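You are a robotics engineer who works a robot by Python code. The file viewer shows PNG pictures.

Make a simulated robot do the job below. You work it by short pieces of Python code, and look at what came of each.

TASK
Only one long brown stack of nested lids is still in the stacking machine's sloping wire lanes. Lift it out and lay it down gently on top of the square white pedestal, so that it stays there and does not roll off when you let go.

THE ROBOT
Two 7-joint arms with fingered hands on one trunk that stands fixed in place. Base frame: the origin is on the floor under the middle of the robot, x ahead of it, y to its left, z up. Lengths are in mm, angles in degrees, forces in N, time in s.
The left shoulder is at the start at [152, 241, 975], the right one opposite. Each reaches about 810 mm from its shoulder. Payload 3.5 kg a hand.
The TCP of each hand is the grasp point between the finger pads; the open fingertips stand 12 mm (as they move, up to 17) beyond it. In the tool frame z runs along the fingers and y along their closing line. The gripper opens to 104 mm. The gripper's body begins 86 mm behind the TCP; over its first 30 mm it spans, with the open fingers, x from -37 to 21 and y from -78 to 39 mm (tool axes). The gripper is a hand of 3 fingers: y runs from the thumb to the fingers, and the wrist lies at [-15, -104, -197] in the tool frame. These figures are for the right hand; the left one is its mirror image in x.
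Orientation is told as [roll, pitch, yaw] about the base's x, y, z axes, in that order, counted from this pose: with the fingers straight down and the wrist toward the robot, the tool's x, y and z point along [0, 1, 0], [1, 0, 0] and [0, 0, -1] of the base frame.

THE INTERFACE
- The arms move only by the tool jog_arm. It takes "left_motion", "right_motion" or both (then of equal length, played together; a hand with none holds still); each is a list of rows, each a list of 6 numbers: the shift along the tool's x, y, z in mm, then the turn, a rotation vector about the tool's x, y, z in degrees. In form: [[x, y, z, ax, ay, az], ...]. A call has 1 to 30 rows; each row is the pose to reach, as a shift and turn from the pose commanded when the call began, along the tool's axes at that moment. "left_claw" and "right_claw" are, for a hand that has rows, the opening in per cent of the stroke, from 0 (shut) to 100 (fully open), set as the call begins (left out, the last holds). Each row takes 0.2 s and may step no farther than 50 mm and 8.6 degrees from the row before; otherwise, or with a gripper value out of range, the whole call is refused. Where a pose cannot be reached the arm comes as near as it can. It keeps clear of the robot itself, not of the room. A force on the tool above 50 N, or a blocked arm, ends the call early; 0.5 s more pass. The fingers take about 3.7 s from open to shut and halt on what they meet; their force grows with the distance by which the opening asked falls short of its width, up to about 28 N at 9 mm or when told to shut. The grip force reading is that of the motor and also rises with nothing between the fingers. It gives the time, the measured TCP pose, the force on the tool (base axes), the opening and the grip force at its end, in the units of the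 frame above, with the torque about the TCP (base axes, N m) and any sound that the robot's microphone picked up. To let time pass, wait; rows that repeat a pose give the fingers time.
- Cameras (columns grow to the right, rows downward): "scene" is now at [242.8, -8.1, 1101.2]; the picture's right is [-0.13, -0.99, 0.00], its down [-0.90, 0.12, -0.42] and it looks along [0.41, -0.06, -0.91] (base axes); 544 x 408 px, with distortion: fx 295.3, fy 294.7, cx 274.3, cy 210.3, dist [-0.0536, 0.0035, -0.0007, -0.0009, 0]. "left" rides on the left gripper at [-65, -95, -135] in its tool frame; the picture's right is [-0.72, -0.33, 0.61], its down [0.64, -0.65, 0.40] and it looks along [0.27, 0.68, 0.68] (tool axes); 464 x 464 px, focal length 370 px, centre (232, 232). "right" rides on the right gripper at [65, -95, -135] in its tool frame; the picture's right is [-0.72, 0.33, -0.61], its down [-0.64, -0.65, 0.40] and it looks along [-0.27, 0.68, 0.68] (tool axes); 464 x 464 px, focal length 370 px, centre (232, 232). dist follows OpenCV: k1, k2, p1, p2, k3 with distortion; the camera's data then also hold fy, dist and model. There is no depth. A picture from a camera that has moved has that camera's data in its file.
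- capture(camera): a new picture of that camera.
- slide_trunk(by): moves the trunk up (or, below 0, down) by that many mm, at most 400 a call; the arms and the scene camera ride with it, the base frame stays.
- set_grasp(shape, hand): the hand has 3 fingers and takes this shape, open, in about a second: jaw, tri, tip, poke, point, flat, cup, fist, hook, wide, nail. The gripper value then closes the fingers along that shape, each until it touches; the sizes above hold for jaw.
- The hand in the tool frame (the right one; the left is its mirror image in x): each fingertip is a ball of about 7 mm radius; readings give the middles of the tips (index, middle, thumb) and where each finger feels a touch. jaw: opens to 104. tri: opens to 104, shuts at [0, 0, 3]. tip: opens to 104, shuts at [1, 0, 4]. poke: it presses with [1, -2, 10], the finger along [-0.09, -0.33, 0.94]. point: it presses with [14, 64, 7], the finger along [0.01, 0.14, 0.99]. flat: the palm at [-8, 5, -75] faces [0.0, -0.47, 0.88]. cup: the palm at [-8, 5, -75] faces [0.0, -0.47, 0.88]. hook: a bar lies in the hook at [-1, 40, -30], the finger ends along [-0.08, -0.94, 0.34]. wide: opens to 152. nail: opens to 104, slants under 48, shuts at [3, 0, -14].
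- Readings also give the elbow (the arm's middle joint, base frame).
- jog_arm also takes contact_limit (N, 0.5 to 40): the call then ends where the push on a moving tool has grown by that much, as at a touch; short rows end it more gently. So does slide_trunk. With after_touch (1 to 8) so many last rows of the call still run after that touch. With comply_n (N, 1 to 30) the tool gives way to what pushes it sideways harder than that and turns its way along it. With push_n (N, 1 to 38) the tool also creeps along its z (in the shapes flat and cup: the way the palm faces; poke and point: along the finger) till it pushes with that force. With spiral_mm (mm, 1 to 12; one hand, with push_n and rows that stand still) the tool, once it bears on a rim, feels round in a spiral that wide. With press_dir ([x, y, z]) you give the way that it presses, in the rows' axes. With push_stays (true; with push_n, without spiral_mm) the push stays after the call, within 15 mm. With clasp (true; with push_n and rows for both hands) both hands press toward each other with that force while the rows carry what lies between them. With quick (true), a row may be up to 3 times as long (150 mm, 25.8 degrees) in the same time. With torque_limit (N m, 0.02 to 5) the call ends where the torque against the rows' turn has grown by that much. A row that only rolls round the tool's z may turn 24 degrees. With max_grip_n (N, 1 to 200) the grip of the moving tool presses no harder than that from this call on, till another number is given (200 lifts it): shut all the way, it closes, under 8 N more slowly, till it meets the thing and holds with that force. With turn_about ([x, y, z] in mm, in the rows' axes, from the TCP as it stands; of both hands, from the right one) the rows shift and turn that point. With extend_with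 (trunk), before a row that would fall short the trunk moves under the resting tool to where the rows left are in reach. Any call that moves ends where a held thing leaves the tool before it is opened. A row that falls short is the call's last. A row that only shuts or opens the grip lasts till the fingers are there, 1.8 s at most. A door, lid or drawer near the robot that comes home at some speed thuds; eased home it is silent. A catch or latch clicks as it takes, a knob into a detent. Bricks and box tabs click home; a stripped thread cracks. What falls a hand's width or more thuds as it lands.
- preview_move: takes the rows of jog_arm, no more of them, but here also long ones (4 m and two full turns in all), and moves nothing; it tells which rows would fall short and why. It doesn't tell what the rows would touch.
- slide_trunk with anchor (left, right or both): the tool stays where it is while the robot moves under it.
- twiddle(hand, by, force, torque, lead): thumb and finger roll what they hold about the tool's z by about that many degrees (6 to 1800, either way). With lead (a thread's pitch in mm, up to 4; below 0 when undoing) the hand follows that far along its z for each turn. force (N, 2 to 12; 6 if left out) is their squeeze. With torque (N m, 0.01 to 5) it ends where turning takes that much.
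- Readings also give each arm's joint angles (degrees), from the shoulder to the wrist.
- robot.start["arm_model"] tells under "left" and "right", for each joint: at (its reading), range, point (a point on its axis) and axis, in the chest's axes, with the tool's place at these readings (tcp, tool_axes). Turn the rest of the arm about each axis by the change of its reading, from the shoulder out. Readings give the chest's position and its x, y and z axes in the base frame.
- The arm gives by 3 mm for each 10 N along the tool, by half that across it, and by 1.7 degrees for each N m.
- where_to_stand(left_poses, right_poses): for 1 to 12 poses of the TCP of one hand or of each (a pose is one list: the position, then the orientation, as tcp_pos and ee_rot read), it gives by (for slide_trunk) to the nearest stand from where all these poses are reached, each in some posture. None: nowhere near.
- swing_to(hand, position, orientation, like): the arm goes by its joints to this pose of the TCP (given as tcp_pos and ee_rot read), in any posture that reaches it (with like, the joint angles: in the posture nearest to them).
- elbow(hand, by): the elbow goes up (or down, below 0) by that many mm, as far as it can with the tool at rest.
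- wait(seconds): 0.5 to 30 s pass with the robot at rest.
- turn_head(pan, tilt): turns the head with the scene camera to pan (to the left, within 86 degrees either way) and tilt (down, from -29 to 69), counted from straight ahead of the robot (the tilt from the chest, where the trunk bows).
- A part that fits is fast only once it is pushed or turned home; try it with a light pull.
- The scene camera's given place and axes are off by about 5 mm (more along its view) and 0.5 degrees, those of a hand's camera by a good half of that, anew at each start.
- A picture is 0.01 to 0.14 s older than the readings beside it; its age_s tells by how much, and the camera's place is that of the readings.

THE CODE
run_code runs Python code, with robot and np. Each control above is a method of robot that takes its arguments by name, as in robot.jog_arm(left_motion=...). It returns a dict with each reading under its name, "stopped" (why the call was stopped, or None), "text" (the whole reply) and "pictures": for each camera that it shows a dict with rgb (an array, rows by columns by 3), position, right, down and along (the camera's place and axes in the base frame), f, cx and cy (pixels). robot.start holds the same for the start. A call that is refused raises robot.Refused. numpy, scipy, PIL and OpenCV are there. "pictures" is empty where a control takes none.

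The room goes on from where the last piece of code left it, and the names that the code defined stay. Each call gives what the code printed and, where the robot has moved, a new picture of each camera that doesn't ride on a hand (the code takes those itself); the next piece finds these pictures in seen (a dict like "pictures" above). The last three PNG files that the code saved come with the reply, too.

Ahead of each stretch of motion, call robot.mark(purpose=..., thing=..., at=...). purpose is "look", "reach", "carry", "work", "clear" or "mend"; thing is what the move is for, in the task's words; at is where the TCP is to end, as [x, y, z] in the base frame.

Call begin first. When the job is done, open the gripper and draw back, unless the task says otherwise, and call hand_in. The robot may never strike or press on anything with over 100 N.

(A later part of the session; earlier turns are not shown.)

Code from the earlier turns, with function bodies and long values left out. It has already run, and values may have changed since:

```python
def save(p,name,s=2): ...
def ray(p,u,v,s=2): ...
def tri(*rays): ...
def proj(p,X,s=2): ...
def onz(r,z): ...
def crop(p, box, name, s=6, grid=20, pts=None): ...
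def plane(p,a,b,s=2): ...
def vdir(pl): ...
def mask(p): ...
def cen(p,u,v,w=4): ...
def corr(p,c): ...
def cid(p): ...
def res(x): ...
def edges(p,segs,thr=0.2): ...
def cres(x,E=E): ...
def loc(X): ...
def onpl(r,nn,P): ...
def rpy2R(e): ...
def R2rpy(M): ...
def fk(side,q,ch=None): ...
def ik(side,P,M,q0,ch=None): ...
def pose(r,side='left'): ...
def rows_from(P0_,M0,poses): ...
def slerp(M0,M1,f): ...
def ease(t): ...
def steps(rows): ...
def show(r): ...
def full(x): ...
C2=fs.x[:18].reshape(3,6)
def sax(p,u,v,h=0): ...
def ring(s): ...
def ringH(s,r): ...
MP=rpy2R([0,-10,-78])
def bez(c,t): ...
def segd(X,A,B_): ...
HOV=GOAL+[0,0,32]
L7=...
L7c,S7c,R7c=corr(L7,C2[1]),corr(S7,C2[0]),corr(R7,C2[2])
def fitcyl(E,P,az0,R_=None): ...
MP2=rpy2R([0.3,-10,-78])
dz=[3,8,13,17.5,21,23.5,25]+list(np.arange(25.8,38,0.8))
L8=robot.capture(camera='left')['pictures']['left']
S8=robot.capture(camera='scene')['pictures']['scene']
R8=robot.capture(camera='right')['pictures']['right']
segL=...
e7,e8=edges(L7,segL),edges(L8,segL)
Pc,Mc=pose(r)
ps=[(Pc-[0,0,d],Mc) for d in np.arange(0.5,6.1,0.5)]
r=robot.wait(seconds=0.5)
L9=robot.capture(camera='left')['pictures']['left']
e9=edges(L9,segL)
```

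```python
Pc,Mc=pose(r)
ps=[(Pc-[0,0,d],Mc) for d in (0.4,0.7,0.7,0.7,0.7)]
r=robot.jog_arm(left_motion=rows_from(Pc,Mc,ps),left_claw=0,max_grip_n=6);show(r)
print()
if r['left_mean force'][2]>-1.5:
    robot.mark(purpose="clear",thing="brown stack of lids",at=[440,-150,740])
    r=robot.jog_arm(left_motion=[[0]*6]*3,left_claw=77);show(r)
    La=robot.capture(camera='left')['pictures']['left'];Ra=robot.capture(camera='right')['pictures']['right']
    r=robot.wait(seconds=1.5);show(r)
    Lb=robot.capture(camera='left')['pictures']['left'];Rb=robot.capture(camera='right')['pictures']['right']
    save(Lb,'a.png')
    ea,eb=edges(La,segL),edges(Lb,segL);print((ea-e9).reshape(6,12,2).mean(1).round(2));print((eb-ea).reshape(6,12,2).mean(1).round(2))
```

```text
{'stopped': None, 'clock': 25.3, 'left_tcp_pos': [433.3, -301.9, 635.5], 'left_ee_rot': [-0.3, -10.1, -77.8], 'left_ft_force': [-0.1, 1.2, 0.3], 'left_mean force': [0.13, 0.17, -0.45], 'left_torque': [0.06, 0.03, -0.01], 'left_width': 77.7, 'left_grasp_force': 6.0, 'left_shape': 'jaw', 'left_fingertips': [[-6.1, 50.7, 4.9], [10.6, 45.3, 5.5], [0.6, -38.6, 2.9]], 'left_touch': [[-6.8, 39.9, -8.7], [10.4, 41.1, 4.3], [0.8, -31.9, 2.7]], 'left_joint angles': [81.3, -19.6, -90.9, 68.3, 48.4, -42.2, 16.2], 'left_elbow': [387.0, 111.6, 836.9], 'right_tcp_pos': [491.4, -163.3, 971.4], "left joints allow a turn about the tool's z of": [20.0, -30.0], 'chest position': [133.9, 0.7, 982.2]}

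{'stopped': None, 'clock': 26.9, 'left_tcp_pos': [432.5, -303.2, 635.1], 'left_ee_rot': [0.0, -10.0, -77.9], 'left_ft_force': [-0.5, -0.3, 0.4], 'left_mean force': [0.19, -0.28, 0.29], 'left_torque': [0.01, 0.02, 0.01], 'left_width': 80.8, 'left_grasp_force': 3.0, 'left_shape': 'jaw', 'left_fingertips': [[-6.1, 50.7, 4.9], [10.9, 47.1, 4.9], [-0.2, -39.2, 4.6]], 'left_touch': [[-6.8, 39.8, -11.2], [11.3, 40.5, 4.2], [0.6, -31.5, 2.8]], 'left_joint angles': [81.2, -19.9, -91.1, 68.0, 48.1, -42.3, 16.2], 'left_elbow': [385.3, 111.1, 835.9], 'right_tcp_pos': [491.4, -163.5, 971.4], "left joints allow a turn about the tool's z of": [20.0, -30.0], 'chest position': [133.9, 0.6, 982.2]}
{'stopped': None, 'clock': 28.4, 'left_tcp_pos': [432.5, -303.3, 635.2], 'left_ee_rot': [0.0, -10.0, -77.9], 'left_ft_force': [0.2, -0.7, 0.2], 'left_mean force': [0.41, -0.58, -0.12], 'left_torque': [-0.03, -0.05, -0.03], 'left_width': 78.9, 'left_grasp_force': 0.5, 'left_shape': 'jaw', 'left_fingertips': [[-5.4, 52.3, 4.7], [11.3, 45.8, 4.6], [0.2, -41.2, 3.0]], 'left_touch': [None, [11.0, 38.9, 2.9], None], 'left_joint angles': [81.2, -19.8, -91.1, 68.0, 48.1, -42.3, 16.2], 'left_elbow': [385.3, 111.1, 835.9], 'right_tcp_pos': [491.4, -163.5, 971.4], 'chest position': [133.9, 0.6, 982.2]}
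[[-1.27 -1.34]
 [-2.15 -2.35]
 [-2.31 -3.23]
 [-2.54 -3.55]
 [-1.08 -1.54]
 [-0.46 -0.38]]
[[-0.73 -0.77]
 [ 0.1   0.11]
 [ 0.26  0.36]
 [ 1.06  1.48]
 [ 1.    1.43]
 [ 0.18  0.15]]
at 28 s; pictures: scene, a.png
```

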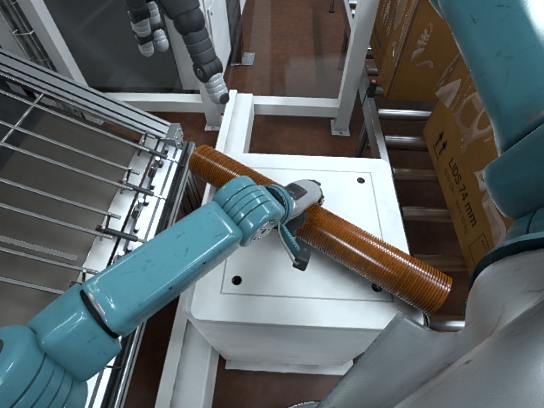

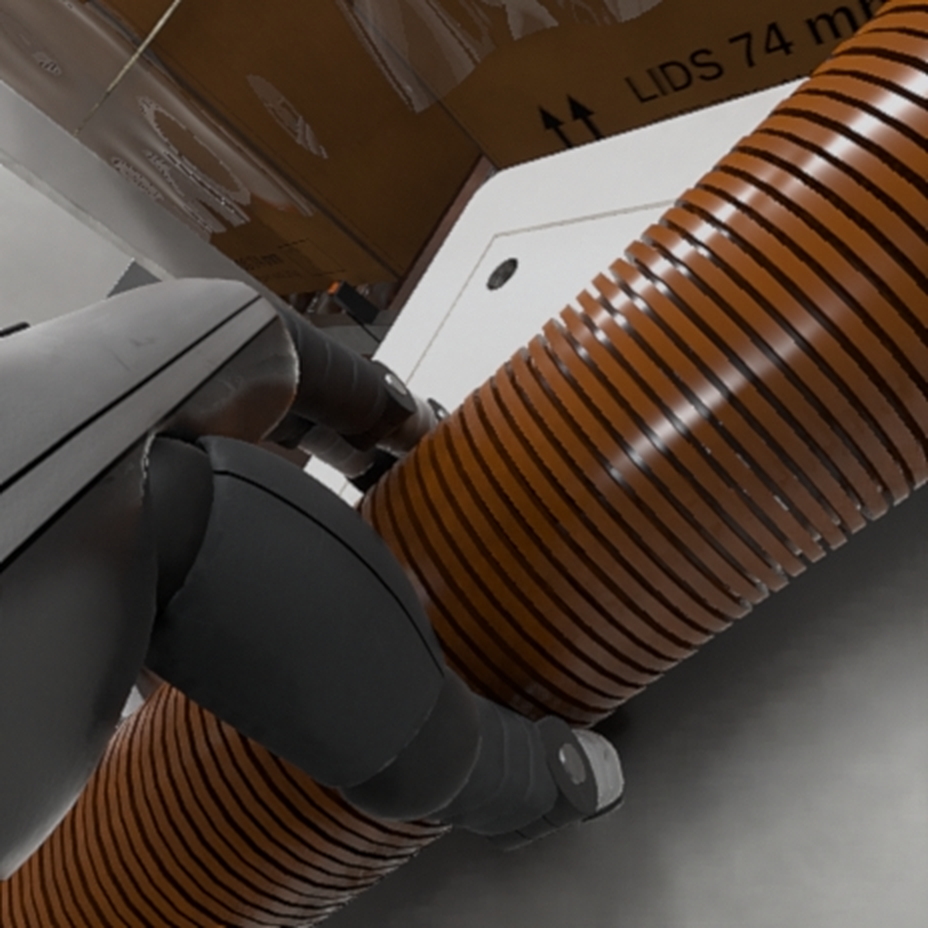

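```python
r=robot.jog_arm(left_motion=[[0]*6]*5,left_claw=100);show(r)
Lc_=robot.capture(camera='left')['pictures']['left']
r=robot.wait(seconds=1.5);show(r)
Ld=robot.capture(camera='left')['pictures']['left'];Rd=robot.capture(camera='right')['pictures']['right'];Sd=robot.capture(camera='scene')['pictures']['scene']
save(Ld,'a.png')
segL2=[((870,22),(690,196),1),((520,352),(400,462),1),((915,494),(880,519),1),((740,616),(620,703),1)]
eb,ec,ed=edges(Lb,segL2),edges(Lc_,segL2),edges(Ld,segL2);print((ec-eb).reshape(4,12,2).mean(1).round(2));print((ed-ec).reshape(4,12,2).mean(1).round(2))
```

```text
{'stopped': None, 'clock': 30.3, 'left_tcp_pos': [432.5, -303.1, 635.1], 'left_ee_rot': [0.0, -10.0, -77.9], 'left_ft_force': [0.4, -0.1, -0.3], 'left_mean force': [-0.03, -0.24, 0.04], 'left_torque': [0.04, 0.05, 0.04], 'left_width': 98.0, 'left_grasp_force': 0.1, 'left_shape': 'jaw', 'left_fingertips': [[-6.1, 56.9, 3.2], [11.5, 58.7, 4.1], [-0.1, -59.6, 1.5]], 'left_joint angles': [81.2, -19.8, -91.1, 68.1, 48.0, -42.3, 16.2], 'left_elbow': [385.3, 111.1, 835.9], 'right_tcp_pos': [491.4, -163.4, 971.5], "left joints allow a turn about the tool's z of": [20.0, -30.0], 'chest position': [133.9, 0.6, 982.2]}
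{'stopped': None, 'clock': 32.6, 'left_tcp_pos': [432.5, -303.1, 635.1], 'left_ee_rot': [0.0, -10.0, -77.9], 'left_ft_force': [-1.2, -0.2, 0.5], 'left_mean force': [-0.01, -0.21, 0.14], 'left_torque': [-0.02, 0.01, -0.01], 'left_width': 98.0, 'left_grasp_force': 0.1, 'left_shape': 'jaw', 'left_fingertips': [[-6.1, 56.9, 3.2], [11.5, 58.7, 4.1], [-0.1, -59.6, 1.5]], 'left_joint angles': [81.2, -19.8, -91.1, 68.1, 48.0, -42.3, 16.2], 'left_elbow': [385.3, 111.1, 835.9], 'right_tcp_pos': [491.4, -163.4, 971.5], 'chest position': [133.9, 0.6, 982.2]}
[[-1.   -1.03]
 [-1.43 -1.56]
 [-1.16 -1.63]
 [-2.2  -3.04]]
[[ 0.03  0.03]
 [-0.04 -0.04]
 [ 0.    0.  ]
 [ 0.    0.  ]]
at 34 s; pictures: scene, a.png
```

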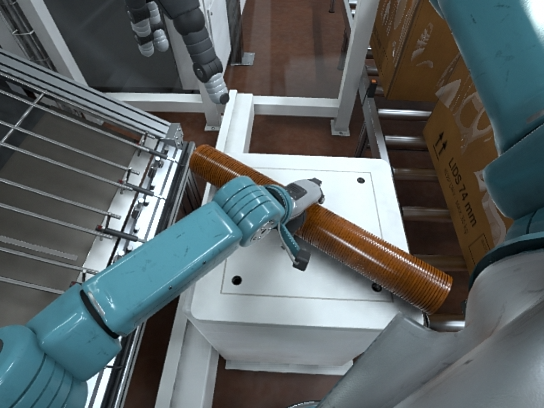

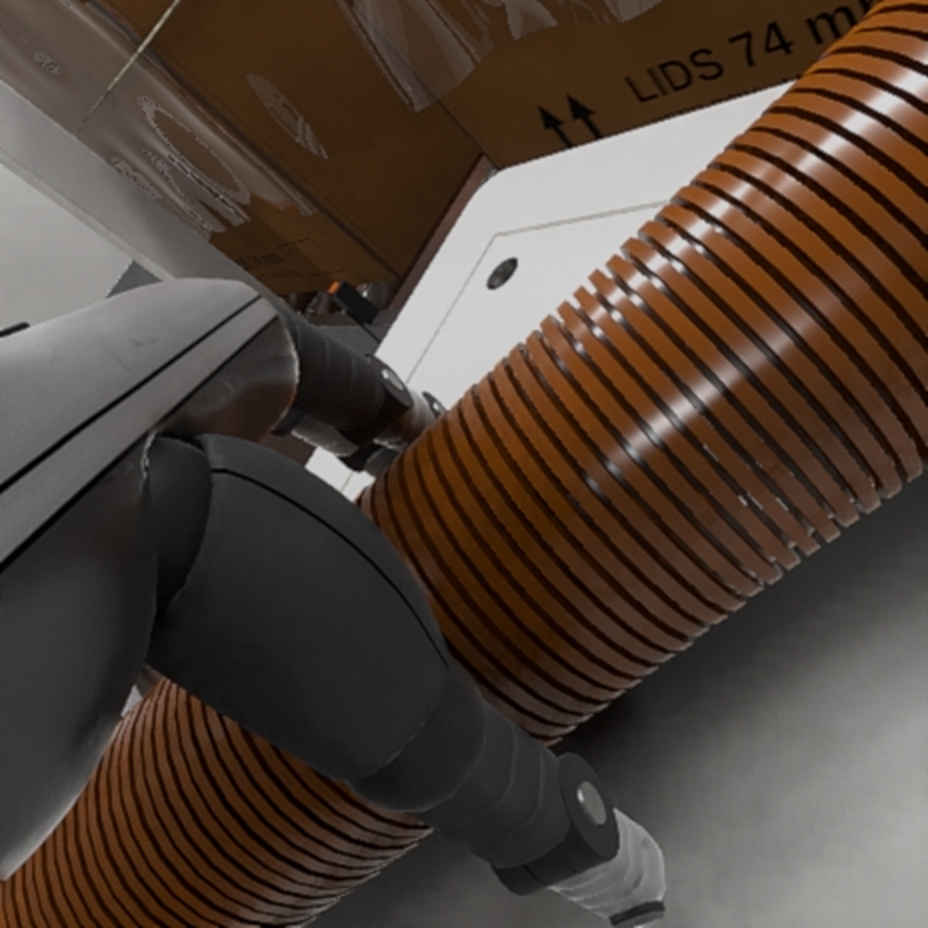

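```python
Pc,Mc=pose(r)
yh=Mc[:,1].copy();yh[2]=0;yh/=np.linalg.norm(yh)
way=[(2,2),(4,9),(5,20),(4,34),(-1,48),(-13,59),(-33,66),(-60,71),(-90,76),(-118,81),(-140,85),(-154,88),(-160,89)]
ps=[(Pc+yh*h+[0,0,v],Mc) for h,v in way]
rows=rows_from(Pc,Mc,ps);pv=robot.preview_move(left_motion=rows)['text'];print(pv)
if pv.startswith('every row'):
    robot.mark(purpose="clear",thing="brown stack of lids",at=[float(x) for x in ps[-1][0].round()])
    r=robot.jog_arm(left_motion=rows);show(r)
    Se=robot.capture(camera='scene')['pictures']['scene']
    robot.wait(seconds=2)
    Sf=robot.capture(camera='scene')['pictures']['scene'];Lf=robot.capture(camera='left')['pictures']['left']
    sg=[((670,425),(895,550),1),((630,497),(730,558),1),((425,297),(465,320),1)]
    a_,b_,c_=edges(Sd,sg),edges(Se,sg),edges(Sf,sg);print((b_-a_).reshape(3,12,2).mean(1).round(2),(c_-b_).reshape(3,12,2).mean(1).round(2))
    save(Sf,'a.png');save(Lf,'b.png')
```

```text
every row is in reach
left fingertips at the last pose, as now bent (base frame): [[406.0, -203.0, 731.0], [423.0, -201.0, 731.0], [388.0, -90.0, 712.0]]
{'stopped': None, 'clock': 39.6, 'left_tcp_pos': [398.7, -145.9, 724.3], 'left_ee_rot': [0.0, -10.0, -77.9], 'left_ft_force': [0.0, -0.1, 0.8], 'left_torque': [-0.03, 0.0, 0.04], 'left_width': 98.0, 'left_grasp_force': 0.0, 'left_shape': 'jaw', 'left_fingertips': [[-6.1, 56.9, 3.2], [11.5, 58.7, 4.1], [-0.1, -59.6, 1.5]], 'left_joint angles': [90.9, 10.0, -87.4, 117.9, 47.1, -57.6, 33.5], 'left_elbow': [435.8, 265.1, 871.0], 'right_tcp_pos': [491.4, -163.4, 971.4], "left joints allow a turn about the tool's z of": [130.0, -70.0], 'chest position': [133.8, 0.6, 982.3]}
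[[-0.01  0.02]
 [ 0.02 -0.03]
 [-0.01  0.03]] [[-0.    0.01]
 [-0.    0.  ]
 [-0.01  0.02]]
at 44 s; pictures: scene, a.png, b.png
```

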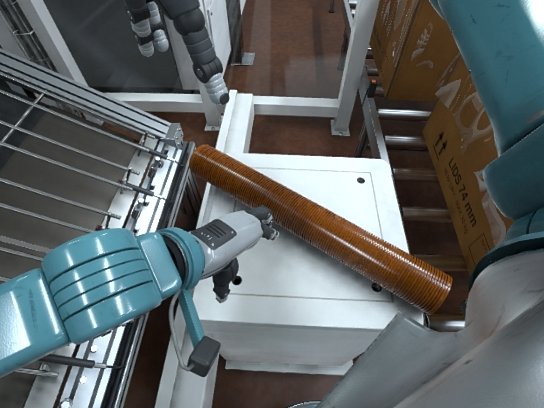

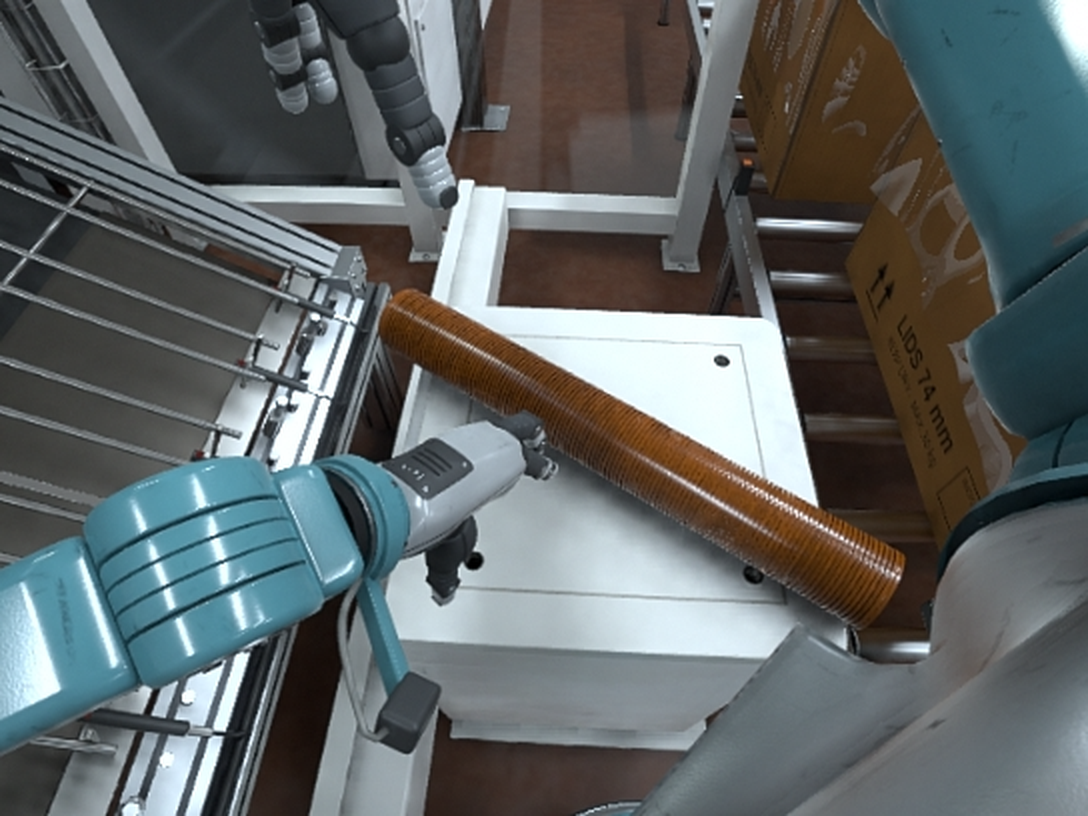

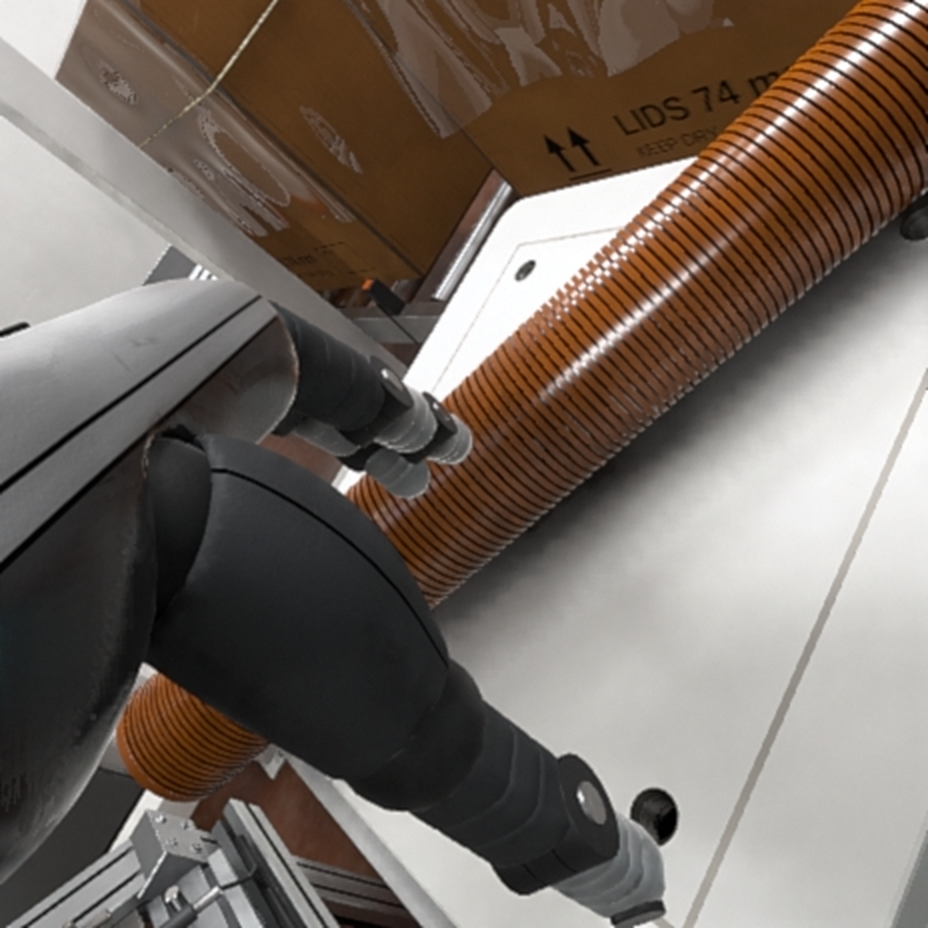

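Request:
hand_in()

```text
Handed in.
```

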